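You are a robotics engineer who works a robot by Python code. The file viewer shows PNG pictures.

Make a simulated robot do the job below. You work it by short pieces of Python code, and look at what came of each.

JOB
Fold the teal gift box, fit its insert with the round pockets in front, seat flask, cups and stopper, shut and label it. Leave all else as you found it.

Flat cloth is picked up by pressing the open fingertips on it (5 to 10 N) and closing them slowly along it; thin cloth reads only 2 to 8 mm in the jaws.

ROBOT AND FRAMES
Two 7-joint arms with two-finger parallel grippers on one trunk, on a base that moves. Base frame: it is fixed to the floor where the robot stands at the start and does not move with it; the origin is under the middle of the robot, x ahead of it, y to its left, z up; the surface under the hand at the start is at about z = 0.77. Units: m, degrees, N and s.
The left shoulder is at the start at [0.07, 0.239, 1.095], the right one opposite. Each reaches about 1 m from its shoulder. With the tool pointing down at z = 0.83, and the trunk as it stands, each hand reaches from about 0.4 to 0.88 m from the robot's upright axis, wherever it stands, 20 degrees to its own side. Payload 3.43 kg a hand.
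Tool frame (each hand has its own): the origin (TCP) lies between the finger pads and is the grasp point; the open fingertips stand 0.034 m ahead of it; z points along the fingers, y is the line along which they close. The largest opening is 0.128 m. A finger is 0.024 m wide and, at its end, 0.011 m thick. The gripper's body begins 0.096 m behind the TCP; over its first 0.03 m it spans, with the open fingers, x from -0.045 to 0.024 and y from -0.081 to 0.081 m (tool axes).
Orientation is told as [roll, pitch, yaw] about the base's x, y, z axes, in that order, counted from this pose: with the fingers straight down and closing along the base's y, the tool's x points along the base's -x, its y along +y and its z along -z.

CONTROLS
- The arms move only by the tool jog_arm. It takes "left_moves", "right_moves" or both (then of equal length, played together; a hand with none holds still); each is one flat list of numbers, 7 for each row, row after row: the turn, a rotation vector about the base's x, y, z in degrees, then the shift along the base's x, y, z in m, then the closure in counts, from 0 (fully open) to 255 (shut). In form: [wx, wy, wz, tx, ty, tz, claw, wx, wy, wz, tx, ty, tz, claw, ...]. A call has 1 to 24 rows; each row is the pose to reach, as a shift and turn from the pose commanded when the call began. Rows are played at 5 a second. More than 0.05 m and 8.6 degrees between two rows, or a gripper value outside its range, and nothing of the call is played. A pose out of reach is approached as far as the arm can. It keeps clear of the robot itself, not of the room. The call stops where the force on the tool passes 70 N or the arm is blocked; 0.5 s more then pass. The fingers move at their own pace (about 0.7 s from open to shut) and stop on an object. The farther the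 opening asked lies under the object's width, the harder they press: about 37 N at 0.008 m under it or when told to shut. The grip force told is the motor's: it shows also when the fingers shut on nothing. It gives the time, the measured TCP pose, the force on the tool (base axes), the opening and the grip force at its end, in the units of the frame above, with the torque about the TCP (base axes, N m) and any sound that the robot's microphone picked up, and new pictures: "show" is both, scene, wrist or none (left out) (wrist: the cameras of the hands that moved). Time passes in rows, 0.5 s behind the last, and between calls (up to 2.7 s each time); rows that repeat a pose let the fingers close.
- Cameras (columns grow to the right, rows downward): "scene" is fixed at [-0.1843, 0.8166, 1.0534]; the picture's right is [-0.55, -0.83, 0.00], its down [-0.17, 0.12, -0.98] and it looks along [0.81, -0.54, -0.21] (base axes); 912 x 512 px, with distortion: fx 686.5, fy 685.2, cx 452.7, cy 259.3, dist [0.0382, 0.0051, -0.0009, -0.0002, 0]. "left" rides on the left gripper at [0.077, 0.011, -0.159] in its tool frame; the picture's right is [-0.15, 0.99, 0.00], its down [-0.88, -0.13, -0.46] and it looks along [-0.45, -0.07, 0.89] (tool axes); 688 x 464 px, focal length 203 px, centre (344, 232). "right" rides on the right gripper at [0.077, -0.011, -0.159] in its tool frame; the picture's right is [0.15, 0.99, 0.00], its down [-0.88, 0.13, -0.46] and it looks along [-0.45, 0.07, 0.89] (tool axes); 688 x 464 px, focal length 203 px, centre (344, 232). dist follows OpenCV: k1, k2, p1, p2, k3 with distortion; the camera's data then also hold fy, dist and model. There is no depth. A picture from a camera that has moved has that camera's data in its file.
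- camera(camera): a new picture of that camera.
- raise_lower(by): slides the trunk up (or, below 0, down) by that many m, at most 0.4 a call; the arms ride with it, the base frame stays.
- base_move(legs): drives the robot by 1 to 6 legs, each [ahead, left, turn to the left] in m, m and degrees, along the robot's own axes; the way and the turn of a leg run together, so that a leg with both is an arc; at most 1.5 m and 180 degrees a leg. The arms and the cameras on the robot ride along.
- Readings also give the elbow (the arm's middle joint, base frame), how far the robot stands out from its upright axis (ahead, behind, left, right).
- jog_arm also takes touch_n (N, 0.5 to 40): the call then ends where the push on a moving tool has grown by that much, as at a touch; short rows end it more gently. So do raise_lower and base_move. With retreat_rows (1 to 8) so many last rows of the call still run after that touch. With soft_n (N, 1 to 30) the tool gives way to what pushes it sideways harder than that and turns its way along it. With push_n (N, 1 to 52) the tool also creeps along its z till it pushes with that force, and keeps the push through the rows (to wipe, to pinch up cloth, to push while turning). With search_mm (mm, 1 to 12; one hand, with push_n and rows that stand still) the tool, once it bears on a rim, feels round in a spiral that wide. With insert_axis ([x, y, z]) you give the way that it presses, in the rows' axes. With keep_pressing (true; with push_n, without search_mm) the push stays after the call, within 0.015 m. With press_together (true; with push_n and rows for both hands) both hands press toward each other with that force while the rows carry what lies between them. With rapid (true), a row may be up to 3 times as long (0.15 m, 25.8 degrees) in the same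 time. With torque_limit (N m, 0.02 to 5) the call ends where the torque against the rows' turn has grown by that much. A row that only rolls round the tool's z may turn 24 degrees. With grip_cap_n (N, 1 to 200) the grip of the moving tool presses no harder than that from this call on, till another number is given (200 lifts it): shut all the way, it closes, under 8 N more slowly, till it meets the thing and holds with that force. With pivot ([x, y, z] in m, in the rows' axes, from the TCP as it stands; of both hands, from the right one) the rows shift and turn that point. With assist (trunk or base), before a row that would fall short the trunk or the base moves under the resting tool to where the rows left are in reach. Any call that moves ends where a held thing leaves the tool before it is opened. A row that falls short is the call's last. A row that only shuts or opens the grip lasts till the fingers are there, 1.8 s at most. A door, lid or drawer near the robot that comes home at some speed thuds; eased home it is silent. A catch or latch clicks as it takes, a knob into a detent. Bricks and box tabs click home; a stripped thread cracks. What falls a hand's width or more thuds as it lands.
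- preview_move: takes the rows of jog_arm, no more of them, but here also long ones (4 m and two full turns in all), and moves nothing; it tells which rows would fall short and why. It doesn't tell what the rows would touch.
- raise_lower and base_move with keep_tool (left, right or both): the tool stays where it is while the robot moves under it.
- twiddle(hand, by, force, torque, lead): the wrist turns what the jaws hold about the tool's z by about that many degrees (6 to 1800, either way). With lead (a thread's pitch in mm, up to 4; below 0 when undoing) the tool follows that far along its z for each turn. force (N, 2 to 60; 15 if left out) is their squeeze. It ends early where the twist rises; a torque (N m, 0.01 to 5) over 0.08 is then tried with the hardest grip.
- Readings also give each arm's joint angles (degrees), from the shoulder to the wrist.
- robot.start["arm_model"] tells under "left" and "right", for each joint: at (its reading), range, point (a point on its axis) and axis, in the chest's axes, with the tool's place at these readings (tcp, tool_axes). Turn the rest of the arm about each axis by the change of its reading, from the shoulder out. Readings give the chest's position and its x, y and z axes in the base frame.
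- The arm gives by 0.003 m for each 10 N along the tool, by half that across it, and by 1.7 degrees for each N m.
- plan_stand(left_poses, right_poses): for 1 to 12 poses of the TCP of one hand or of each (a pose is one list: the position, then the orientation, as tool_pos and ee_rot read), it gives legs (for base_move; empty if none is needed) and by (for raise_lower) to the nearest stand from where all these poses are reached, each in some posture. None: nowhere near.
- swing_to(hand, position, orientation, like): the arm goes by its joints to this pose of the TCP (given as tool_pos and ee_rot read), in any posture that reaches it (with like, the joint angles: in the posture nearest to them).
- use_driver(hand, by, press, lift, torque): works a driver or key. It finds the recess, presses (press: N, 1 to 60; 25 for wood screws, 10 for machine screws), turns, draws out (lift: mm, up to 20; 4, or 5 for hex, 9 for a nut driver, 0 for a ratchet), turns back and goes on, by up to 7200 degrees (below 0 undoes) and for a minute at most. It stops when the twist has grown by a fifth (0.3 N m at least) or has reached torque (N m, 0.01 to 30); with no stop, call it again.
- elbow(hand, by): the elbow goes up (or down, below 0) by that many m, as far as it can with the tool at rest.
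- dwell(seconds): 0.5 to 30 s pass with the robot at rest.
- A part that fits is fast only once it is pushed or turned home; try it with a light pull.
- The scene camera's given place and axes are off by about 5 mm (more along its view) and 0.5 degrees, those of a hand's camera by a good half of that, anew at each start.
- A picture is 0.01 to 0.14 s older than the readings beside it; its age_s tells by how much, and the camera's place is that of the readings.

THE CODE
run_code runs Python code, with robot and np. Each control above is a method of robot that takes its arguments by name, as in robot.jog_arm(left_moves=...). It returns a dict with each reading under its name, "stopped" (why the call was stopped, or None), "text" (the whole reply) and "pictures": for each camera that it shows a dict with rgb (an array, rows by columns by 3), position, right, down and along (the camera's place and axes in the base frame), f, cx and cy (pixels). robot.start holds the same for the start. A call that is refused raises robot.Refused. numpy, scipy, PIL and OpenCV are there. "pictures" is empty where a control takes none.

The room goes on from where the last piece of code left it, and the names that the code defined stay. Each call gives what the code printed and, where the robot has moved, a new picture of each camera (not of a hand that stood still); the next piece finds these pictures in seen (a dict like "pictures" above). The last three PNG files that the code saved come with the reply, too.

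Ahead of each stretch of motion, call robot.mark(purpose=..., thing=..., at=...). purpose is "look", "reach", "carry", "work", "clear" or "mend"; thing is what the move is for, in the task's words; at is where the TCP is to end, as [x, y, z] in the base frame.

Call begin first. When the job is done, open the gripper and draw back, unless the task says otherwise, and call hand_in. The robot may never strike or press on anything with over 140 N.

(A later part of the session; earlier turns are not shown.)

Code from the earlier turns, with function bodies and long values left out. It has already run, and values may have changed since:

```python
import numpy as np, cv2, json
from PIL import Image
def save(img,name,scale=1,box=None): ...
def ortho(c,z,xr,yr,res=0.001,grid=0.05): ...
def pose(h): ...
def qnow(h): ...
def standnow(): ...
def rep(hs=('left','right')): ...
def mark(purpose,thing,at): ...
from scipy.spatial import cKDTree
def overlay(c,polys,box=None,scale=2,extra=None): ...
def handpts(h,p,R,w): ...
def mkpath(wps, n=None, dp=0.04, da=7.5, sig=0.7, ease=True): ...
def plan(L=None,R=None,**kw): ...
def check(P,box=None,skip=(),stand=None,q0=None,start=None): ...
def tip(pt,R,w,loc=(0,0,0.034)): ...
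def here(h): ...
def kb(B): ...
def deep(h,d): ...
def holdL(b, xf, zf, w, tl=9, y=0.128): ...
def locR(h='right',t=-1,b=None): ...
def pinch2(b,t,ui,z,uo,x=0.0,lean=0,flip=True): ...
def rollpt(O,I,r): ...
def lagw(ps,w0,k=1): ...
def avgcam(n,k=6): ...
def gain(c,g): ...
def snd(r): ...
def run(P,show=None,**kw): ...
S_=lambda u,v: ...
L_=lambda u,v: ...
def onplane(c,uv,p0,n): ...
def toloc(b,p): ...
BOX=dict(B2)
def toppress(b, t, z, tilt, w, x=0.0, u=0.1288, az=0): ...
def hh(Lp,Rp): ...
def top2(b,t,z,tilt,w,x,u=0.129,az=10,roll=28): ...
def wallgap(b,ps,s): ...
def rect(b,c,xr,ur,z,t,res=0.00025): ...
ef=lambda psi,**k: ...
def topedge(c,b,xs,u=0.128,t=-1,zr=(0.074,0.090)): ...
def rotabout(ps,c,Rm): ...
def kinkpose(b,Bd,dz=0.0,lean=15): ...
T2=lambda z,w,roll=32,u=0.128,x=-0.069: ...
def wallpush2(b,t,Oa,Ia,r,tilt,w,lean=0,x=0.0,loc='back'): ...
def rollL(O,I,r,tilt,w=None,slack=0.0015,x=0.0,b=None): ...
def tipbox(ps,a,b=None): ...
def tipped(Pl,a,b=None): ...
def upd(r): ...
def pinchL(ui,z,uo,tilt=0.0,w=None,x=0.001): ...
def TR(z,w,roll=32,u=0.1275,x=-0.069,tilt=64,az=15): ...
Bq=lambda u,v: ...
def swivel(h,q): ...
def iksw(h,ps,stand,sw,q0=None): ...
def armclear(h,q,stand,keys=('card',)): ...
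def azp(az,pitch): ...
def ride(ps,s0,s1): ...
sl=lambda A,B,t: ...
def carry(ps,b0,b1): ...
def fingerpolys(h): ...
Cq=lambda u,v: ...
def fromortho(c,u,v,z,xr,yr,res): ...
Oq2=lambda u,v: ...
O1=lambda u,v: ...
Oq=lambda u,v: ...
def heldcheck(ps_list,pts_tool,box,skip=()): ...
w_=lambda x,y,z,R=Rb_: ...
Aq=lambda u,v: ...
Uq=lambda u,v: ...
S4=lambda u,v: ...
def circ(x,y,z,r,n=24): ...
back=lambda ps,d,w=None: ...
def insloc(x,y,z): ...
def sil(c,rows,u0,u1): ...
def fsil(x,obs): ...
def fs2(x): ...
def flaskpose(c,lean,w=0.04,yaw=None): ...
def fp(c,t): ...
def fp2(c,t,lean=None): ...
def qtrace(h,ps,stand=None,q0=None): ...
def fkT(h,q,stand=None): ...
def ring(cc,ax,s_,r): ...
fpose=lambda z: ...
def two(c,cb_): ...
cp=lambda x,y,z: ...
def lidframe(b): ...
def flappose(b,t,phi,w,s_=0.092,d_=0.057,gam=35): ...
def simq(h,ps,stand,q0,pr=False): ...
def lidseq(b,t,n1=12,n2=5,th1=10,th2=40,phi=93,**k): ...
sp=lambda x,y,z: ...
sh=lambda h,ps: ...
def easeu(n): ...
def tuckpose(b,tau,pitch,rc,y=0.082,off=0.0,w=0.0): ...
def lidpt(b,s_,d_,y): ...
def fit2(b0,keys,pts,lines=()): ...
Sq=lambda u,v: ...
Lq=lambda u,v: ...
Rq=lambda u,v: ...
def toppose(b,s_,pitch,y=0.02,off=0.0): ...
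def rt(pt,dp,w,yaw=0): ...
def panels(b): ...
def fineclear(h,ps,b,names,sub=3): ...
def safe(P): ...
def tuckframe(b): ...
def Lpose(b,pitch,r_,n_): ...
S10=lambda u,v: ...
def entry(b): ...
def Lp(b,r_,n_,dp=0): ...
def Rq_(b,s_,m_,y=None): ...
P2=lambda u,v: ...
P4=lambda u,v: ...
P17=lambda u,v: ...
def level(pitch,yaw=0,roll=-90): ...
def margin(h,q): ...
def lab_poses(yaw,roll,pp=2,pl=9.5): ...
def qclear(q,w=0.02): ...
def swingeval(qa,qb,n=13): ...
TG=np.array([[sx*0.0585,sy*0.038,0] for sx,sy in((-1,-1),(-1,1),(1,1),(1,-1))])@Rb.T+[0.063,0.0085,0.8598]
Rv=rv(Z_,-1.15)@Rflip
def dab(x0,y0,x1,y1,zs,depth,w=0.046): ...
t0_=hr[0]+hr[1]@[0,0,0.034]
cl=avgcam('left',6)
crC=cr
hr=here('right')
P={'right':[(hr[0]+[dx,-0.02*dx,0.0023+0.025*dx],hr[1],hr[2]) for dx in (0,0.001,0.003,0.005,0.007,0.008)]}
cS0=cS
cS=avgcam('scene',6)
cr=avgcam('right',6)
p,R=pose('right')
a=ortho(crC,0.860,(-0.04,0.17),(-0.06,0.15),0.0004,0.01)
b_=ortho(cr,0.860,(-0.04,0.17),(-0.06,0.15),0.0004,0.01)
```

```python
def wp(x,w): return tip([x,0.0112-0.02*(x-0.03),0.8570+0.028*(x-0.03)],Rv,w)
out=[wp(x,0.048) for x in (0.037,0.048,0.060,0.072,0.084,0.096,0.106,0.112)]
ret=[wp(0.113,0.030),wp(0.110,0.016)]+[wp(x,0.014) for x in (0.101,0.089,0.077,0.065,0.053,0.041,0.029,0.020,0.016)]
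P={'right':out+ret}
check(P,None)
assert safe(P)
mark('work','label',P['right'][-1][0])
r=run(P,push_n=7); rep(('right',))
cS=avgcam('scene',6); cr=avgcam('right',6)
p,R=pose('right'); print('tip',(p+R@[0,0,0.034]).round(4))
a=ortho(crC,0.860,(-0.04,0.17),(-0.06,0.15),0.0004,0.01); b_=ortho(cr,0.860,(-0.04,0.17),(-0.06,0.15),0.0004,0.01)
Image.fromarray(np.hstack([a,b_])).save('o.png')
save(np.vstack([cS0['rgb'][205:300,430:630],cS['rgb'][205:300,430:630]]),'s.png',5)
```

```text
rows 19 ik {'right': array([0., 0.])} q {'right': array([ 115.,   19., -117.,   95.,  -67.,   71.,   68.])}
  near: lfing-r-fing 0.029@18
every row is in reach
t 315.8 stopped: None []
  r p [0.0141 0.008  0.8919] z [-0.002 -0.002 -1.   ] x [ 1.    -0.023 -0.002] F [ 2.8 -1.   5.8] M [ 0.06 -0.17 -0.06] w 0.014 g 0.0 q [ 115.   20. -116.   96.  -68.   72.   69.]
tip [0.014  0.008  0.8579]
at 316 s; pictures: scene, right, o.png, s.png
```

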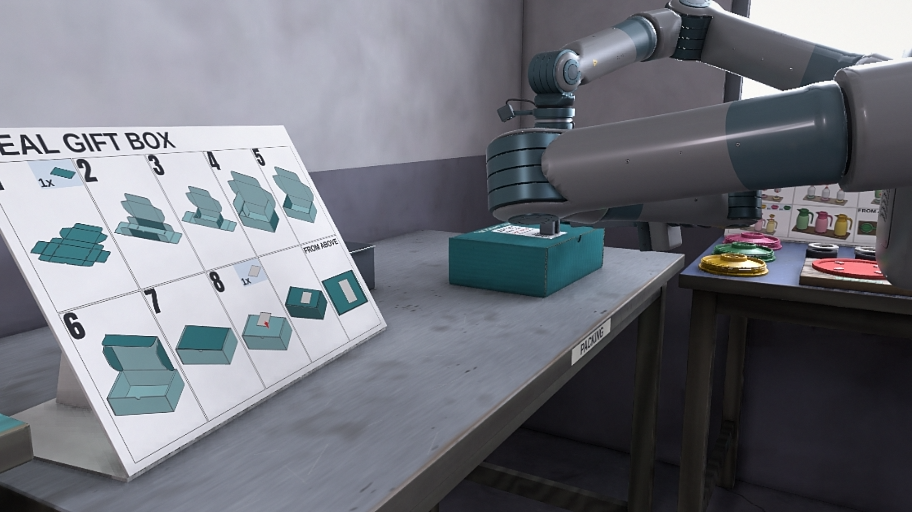

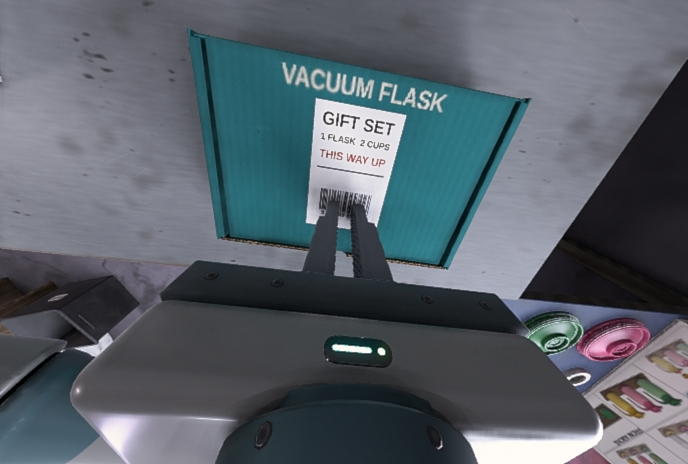

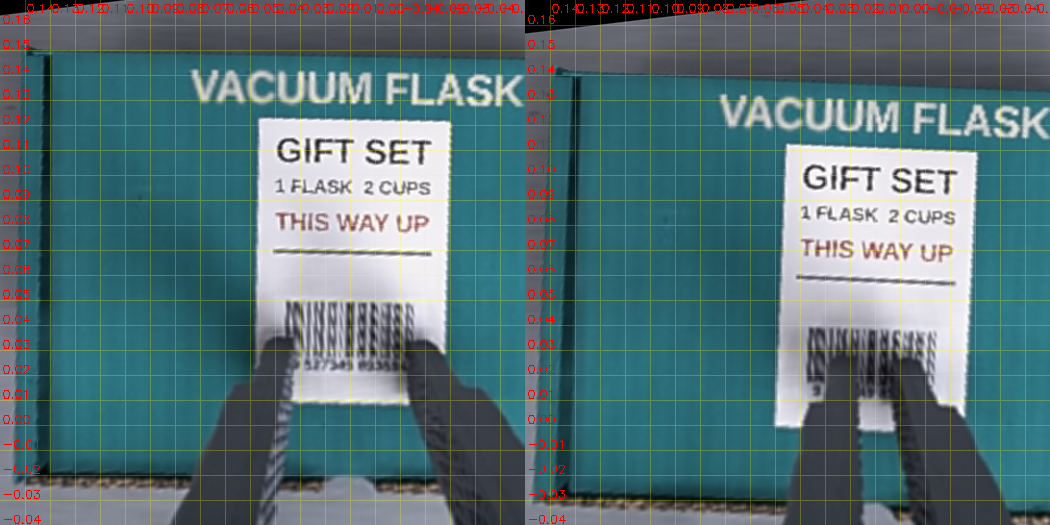

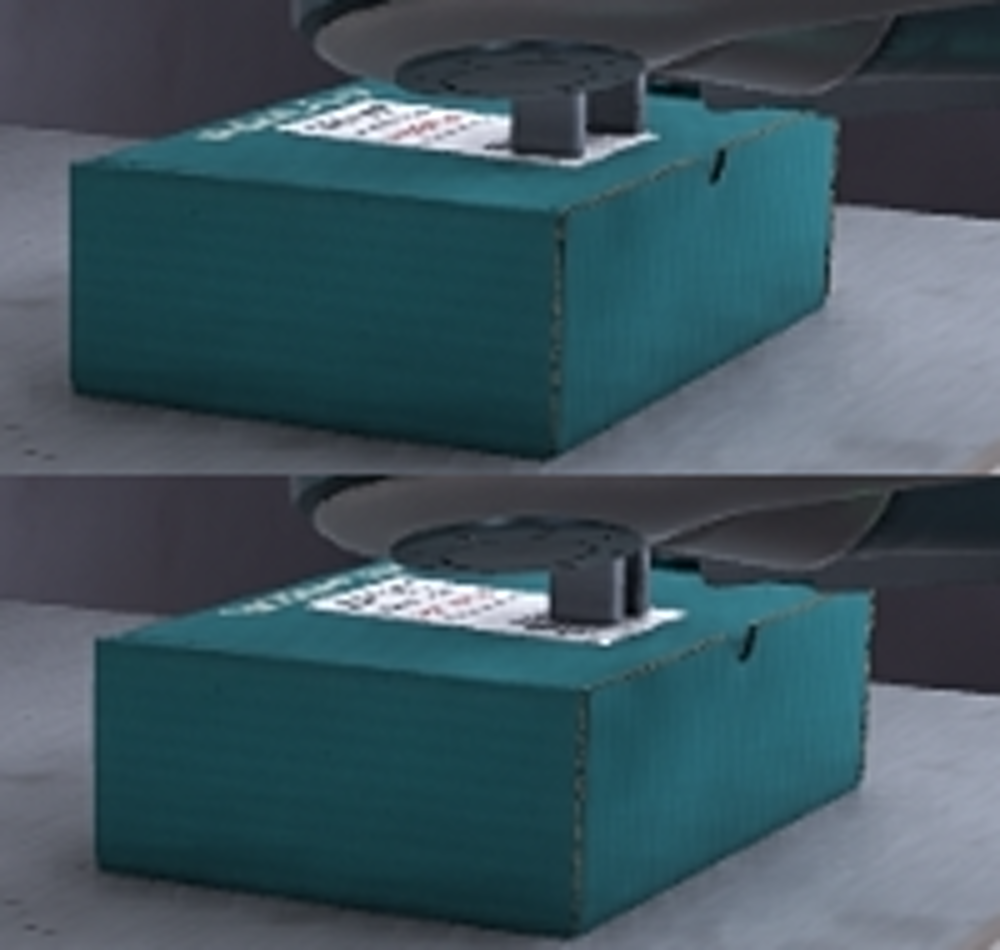

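```python
BOX.update(x=0.053,y=0.008,yaw=-2.2,lid=91)
q=qnow('left'); print(standnow())
for d in ([15,0,0,0,0,0,0],[15,15,0,0,0,0,0],[12,22,0,0,0,8,0],[20,25,0,0,0,5,0]):
    p,R=fkT('left',q+np.array(d)); print(d,p.round(3),R[:,2].round(2))
hl=here('left'); hr=here('right')
dq=np.array([14,20,0,-1,0,6,0.])
pa,Ra=fkT('left',q); off=hl[0]-pa
Lw=[]
for t,w in ((0.33,0.04),(0.66,0.09),(1.0,0.125)):
    p,R=fkT('left',q+dq*t); Lw.append((p+off,R,w))
Rw=[(hr[0]+[0,0,0.025],hr[1],0.018),(hr[0]+[-0.01,-0.05,0.10],hr[1],0.08),(hr[0]+[-0.05,-0.17,0.15],hr[1],0.125)]
P=plan(L=Lw,R=Rw,dp=0.03)
qq=check(P,BOX); qtrace('left',P['left']); qtrace('right',P['right']); print(safe(P))
for a,b in zip(P['left'],P['right']): print(a[0].round(3),round(a[2],3),b[0].round(3),round(b[2],3))
```

```text
(np.float64(-0.5869276539141524), np.float64(0.0807361580751642), np.float64(0.16000000000000014), np.float64(1.0603))
[15, 0, 0, 0, 0, 0, 0] [-0.042  0.035  1.033] [ 0.96 -0.27  0.09]
[15, 15, 0, 0, 0, 0, 0] [0.016 0.167 1.04 ] [ 1.   -0.02  0.09]
[12, 22, 0, 0, 0, 8, 0] [0.03  0.201 1.006] [ 1.   -0.03  0.01]
[20, 25, 0, 0, 0, 5, 0] [0.037 0.242 1.087] [0.98 0.07 0.16]
rows 10 ik {'left': array([0.   , 0.003]), 'right': array([0., 0.])} q {'left': array([  91.,   32., -102.,  137.,   -9., -105.,    8.]), 'right': array([ 130.,   42., -114.,  103.,  -61.,   89.,   56.])}
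  near: lfing-r-fing 0.015@1, r-fing-b_lid 0.019@0, l-fing-b_F 0.026@0, l-fing-b_lid 0.029@0, l-fing-b_tuck 0.030@0
0 [  82   13 -107  138   -7 -110   12] e0.000 sw4 d0.34
1 [  83   16 -106  138   -7 -110   12] e0.000 sw5 d0.35
2 [  84   18 -106  138   -8 -109   11] e0.000 sw6 d0.35
3 [  85   20 -105  138   -8 -108   10] e0.000 sw6 d0.35
4 [  86   23 -105  138   -8 -108   10] e0.000 sw7 d0.35
5 [  87   25 -104  138   -8 -107    9] e0.000 sw7 d0.35
6 [  89   27 -103  138   -8 -106    9] e0.000 sw7 d0.35
7 [  90   29 -103  138   -9 -106    9] e0.000 sw7 d0.35
8 [  91   32 -102  137   -9 -105    8] e0.000 sw8 d0.35
9 [  91   32 -102  137   -9 -105    8] e0.000 sw7 d0.35
0 [ 116   21 -115   96  -66   74   68] e0.000 sw27 d0.57
1 [ 118   22 -114   96  -65   76   66] e0.000 sw27 d0.57
2 [ 120   24 -114   96  -63   78   65] e0.000 sw26 d0.56
3 [ 122   26 -113   96  -62   80   64] e0.000 sw25 d0.56
4 [ 123   28 -113   98  -62   82   62] e0.000 sw24 d0.56
5 [ 125   31 -113   99  -61   83   61] e0.000 sw23 d0.55
6 [ 126   35 -113  101  -61   85   60] e0.000 sw21 d0.54
7 [ 128   38 -113  102  -61   86   58] e0.000 sw20 d0.54
8 [ 129   41 -114  103  -61   88   57] e0.000 sw18 d0.53
9 [ 130   42 -114  103  -61   89   56] e0.000 sw17 d0.53
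every row is in reach
True
[-0.054  0.044  0.911] 0.023 [0.014 0.005 0.909] 0.02
[-0.04   0.061  0.923] 0.031 [ 0.012 -0.005  0.934] 0.033
[-0.026  0.078  0.935] 0.04 [ 0.009 -0.019  0.957] 0.052
[-0.014  0.095  0.947] 0.053 [ 0.005 -0.036  0.979] 0.07
[-0.003  0.112  0.96 ] 0.069 [-0.001 -0.056  0.996] 0.084
[0.008 0.13  0.974] 0.084 [-0.008 -0.079  1.007] 0.094
[0.017 0.148 0.988] 0.098 [-0.017 -0.104  1.018] 0.103
[0.025 0.166 1.002] 0.11 [-0.025 -0.129  1.028] 0.113
[0.033 0.185 1.017] 0.121 [-0.033 -0.153  1.038] 0.122
[0.036 0.191 1.022] 0.125 [-0.036 -0.162  1.042] 0.125
at 316 s; pictures: scene
```

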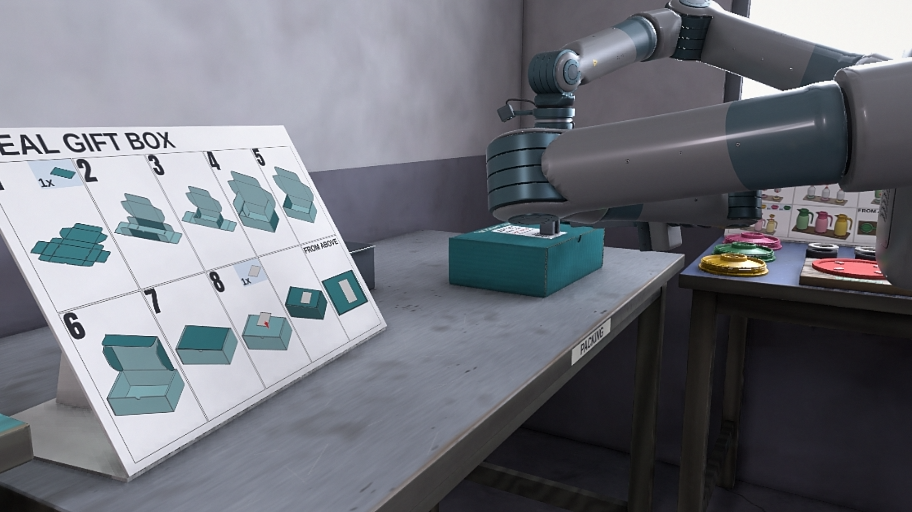

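```python
dq=np.array([15,10,0,0,0,2,0.])
Lw=[]
for t,w in ((0.33,0.04),(0.66,0.09),(1.0,0.125)):
    p,R=fkT('left',q+dq*t); Lw.append((p+off,R,w))
Rw=[(hr[0]+[0.002,-0.004,0.025],hr[1],0.018),(hr[0]+[0.0,-0.07,0.085],hr[1],0.06),(hr[0]+[-0.05,-0.19,0.15],hr[1],0.125)]
P={'right':mkpath([hr]+Rw,n=11,dp=0.03),'left':[hl]*3+mkpath([hl]+Lw,n=8,dp=0.03)}
print(len(P['right']),len(P['left']))
qq=check(P,BOX); print(P['left'][-1][0],P['right'][-1][0])
dmin=min(cKDTree(np.vstack(list(handpts('left',*a).values()))).query(np.vstack(list(handpts('right',*b).values())))[0].min() for a,b in zip(P['left'],P['right'])); print('hands',dmin)
assert safe(P) and dmin>0.025
mark('clear','teal gift box',P['right'][-1][0])
r=run(P); rep()
cS=avgcam('scene',6); cr=avgcam('right',6); cl=avgcam('left',6)
save(cS['rgb'],'s.png',5,(420,190,630,310)); save(cr['rgb'],'r.png',3,(60,40,420,300)); save(cl['rgb'],'l.png',1.6)
```

```text
11 11
rows 11 ik {'right': array([0., 0.]), 'left': array([0.   , 0.003])} q {'right': array([ 130.,   44., -114.,  103.,  -61.,   89.,   54.]), 'left': array([  90.,   23., -100.,  138.,  -10., -108.,    5.])}
  near: r-fing-b_lid 0.016@0, l-fing-b_F 0.019@0, l-fing-b_lid 0.023@0, l-fing-b_tuck 0.023@0, lfing-r-fing 0.030@0
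[0.0022 0.1116 1.0306] [-0.0359 -0.182   1.0419]
hands 0.027727661816964025
every row is in reach
off right [ 0.0003  0.0007 -0.0041]
t 318.6 stopped: None []
  l p [0.0012 0.1113 1.0315] z [ 0.987 -0.139  0.075] x [0.138 0.99  0.019] F [ 0.4 -0.8  0.2] M [-0.01  0.   -0.03] w 0.1247 g 0.1 q [  94.   22. -103.  139.   -8. -109.    8.]
  r p [-0.0356 -0.1813  1.0378] z [-0.005 -0.003 -1.   ] x [ 1.    -0.022 -0.005] F [-0.8 -0.4  0.2] M [-0.01 -0.02 -0.02] w 0.1247 g 0.1 q [ 130.   44. -113.  103.  -61.   90.   55.]
at 319 s; pictures: scene, right, left, s.png, r.png, l.png
```

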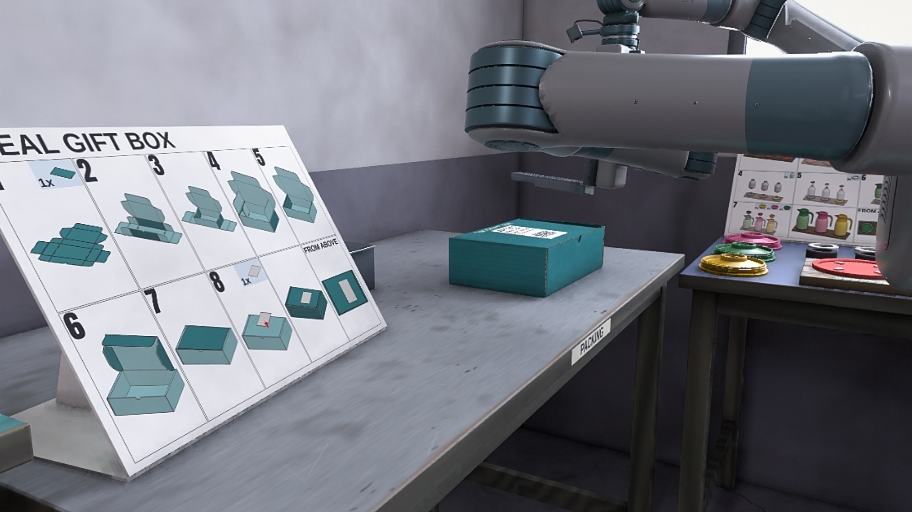

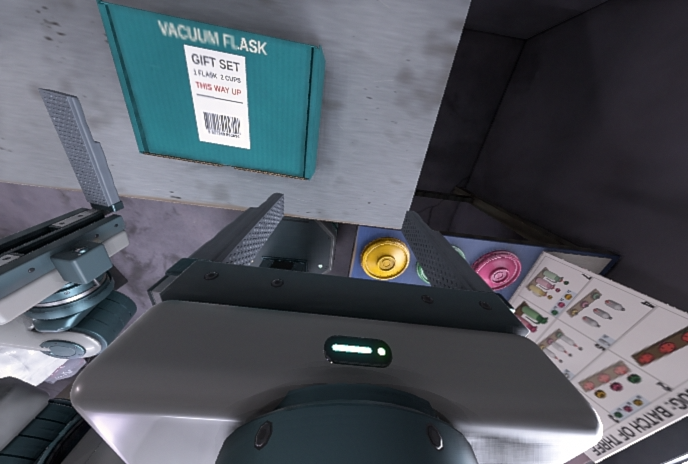

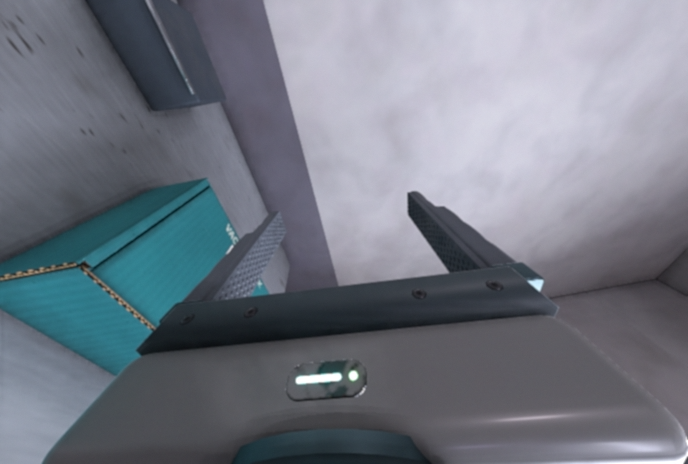

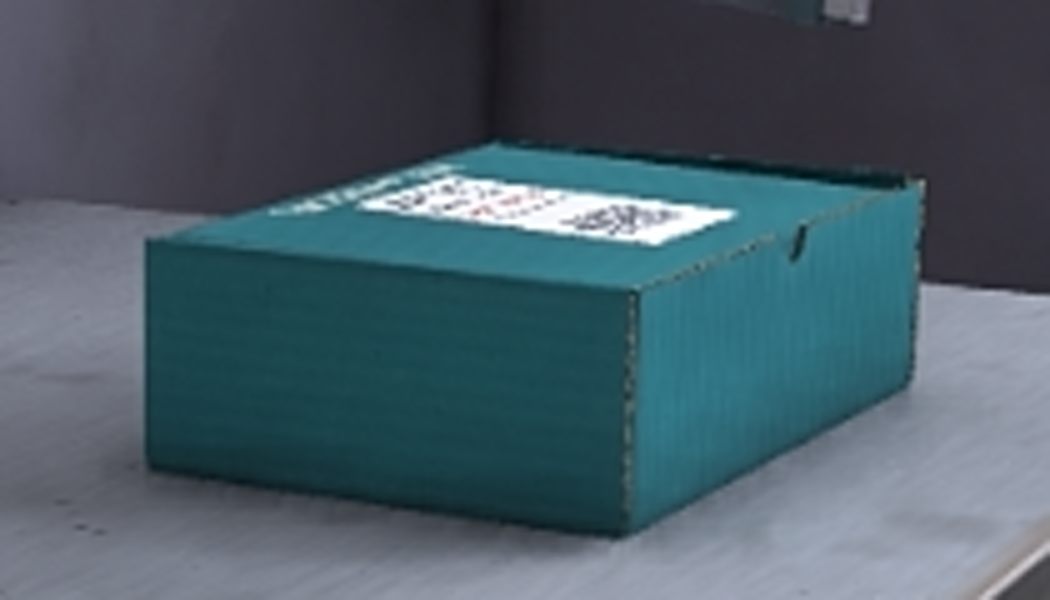

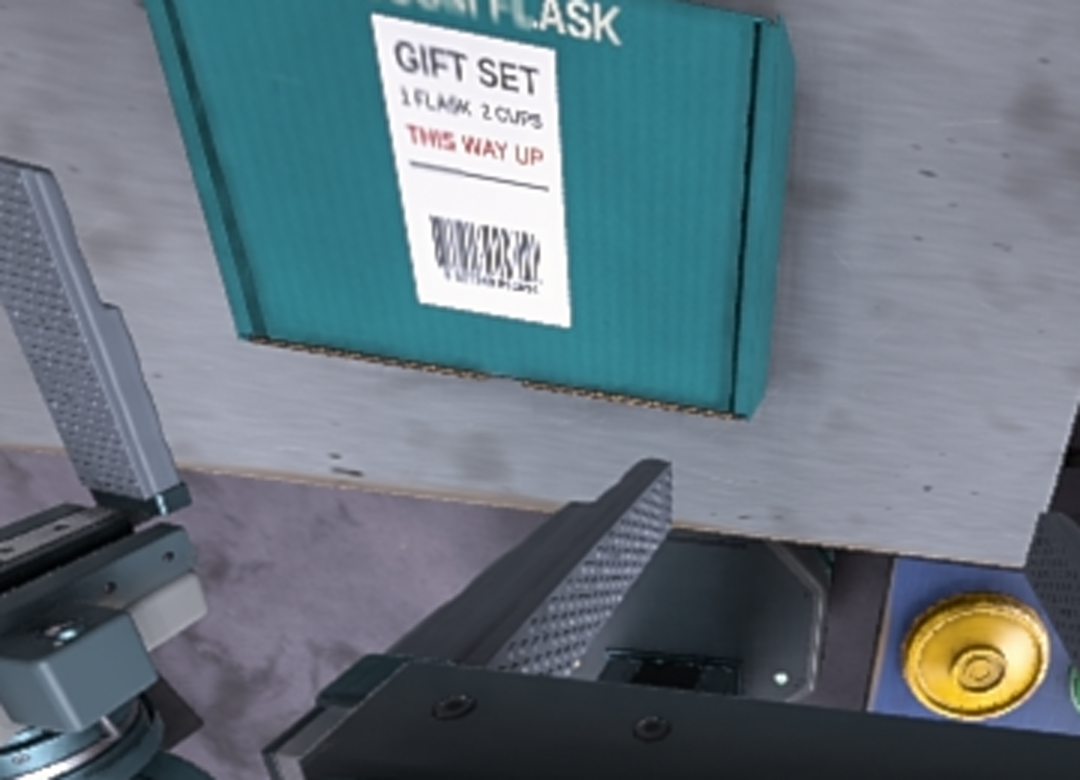

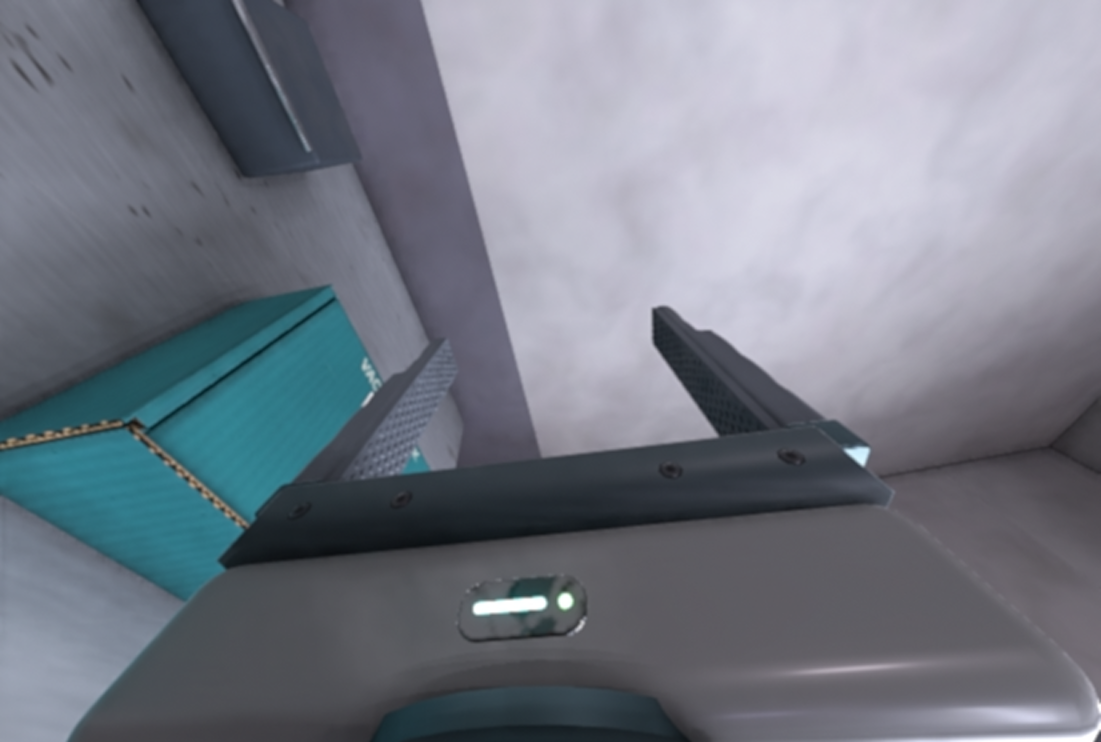

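```python
a=ortho(cr,0.8595,(-0.06,0.16),(-0.15,0.17),0.0003,0.01); Image.fromarray(a).save('o.png')
s0=robot.start['pictures']['scene']['rgb']
Image.fromarray(np.vstack([s0,cS['rgb']])).save('cmp.png')
D=np.array([[0.232,0.222,0.854],[0.232,0.342,0.854],[0.342,0.342,0.854],[0.342,0.222,0.854]])
save(overlay(cl,{'d':D},(60,0,300,160),4),'l.png')
```

```text
at 319 s; pictures: o.png, cmp.png, l.png
```

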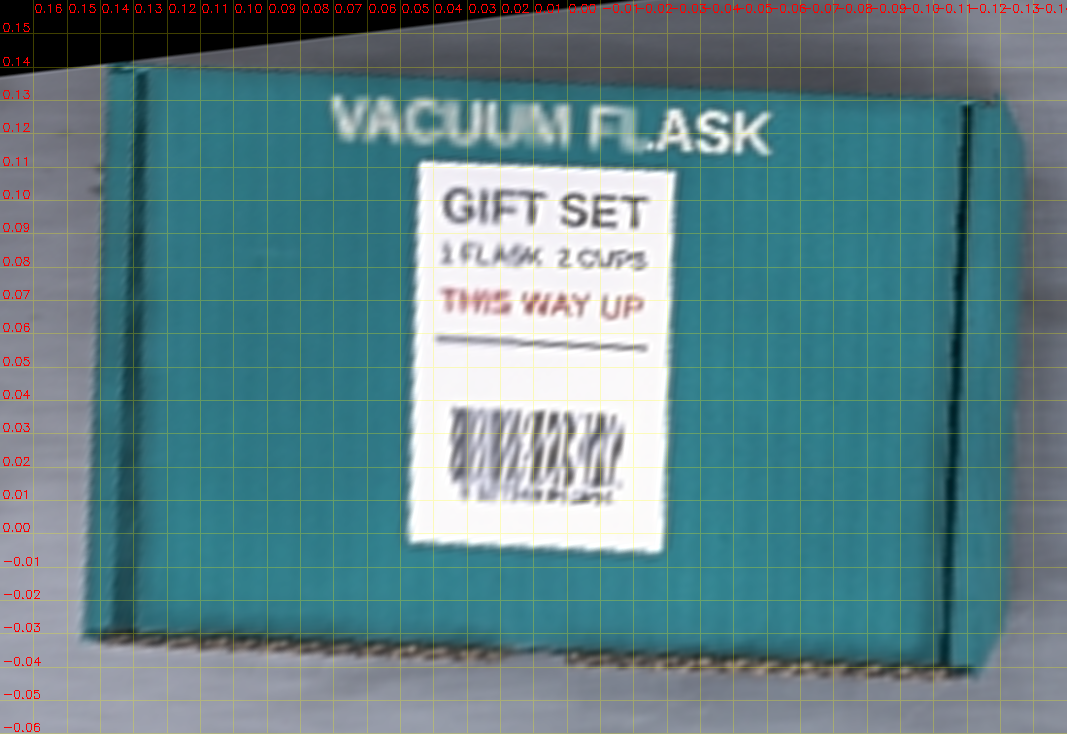

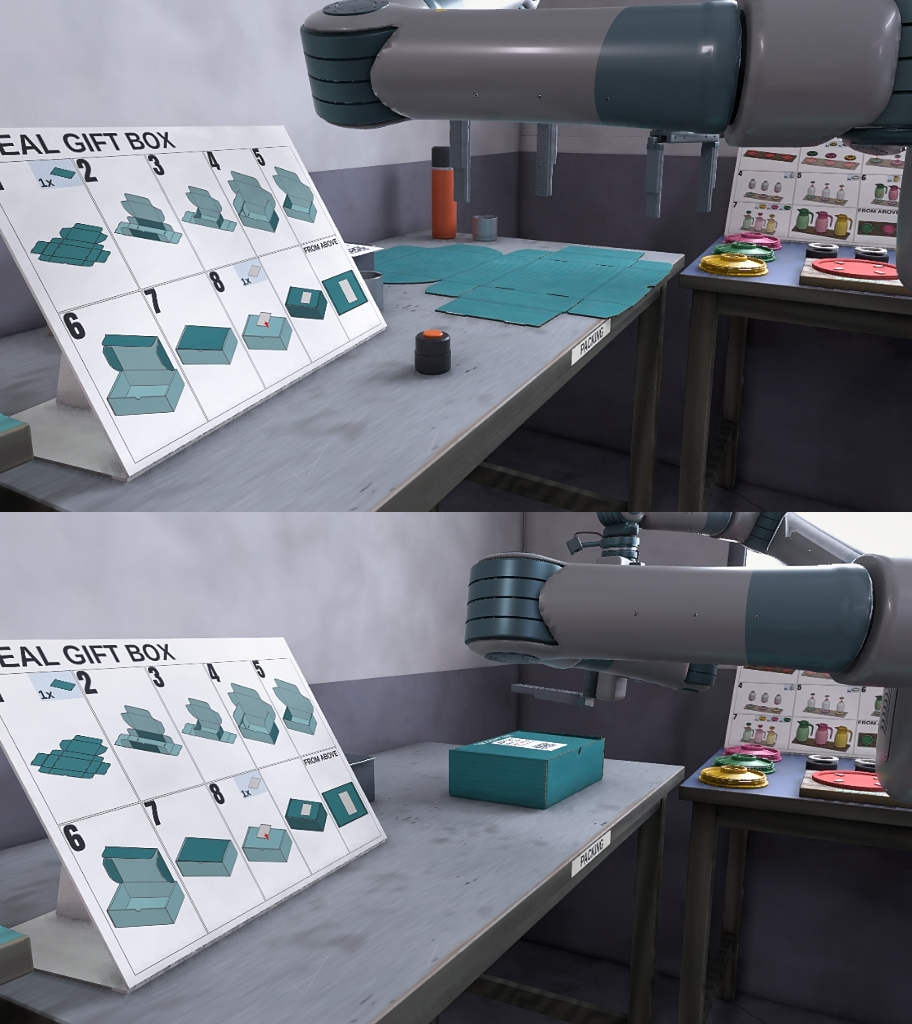

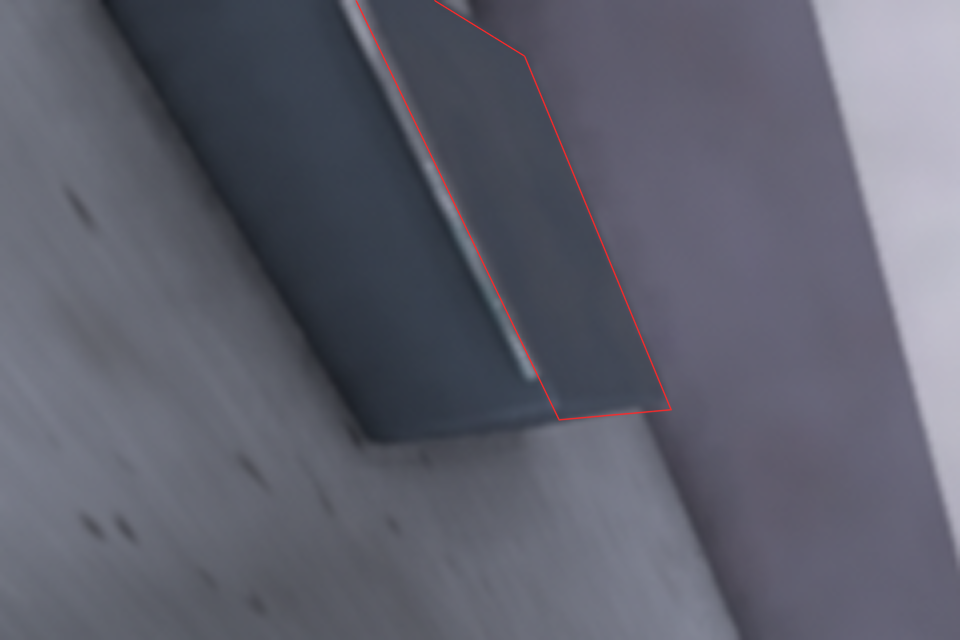

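Request:
hand_in()

```text
Handed in.
```

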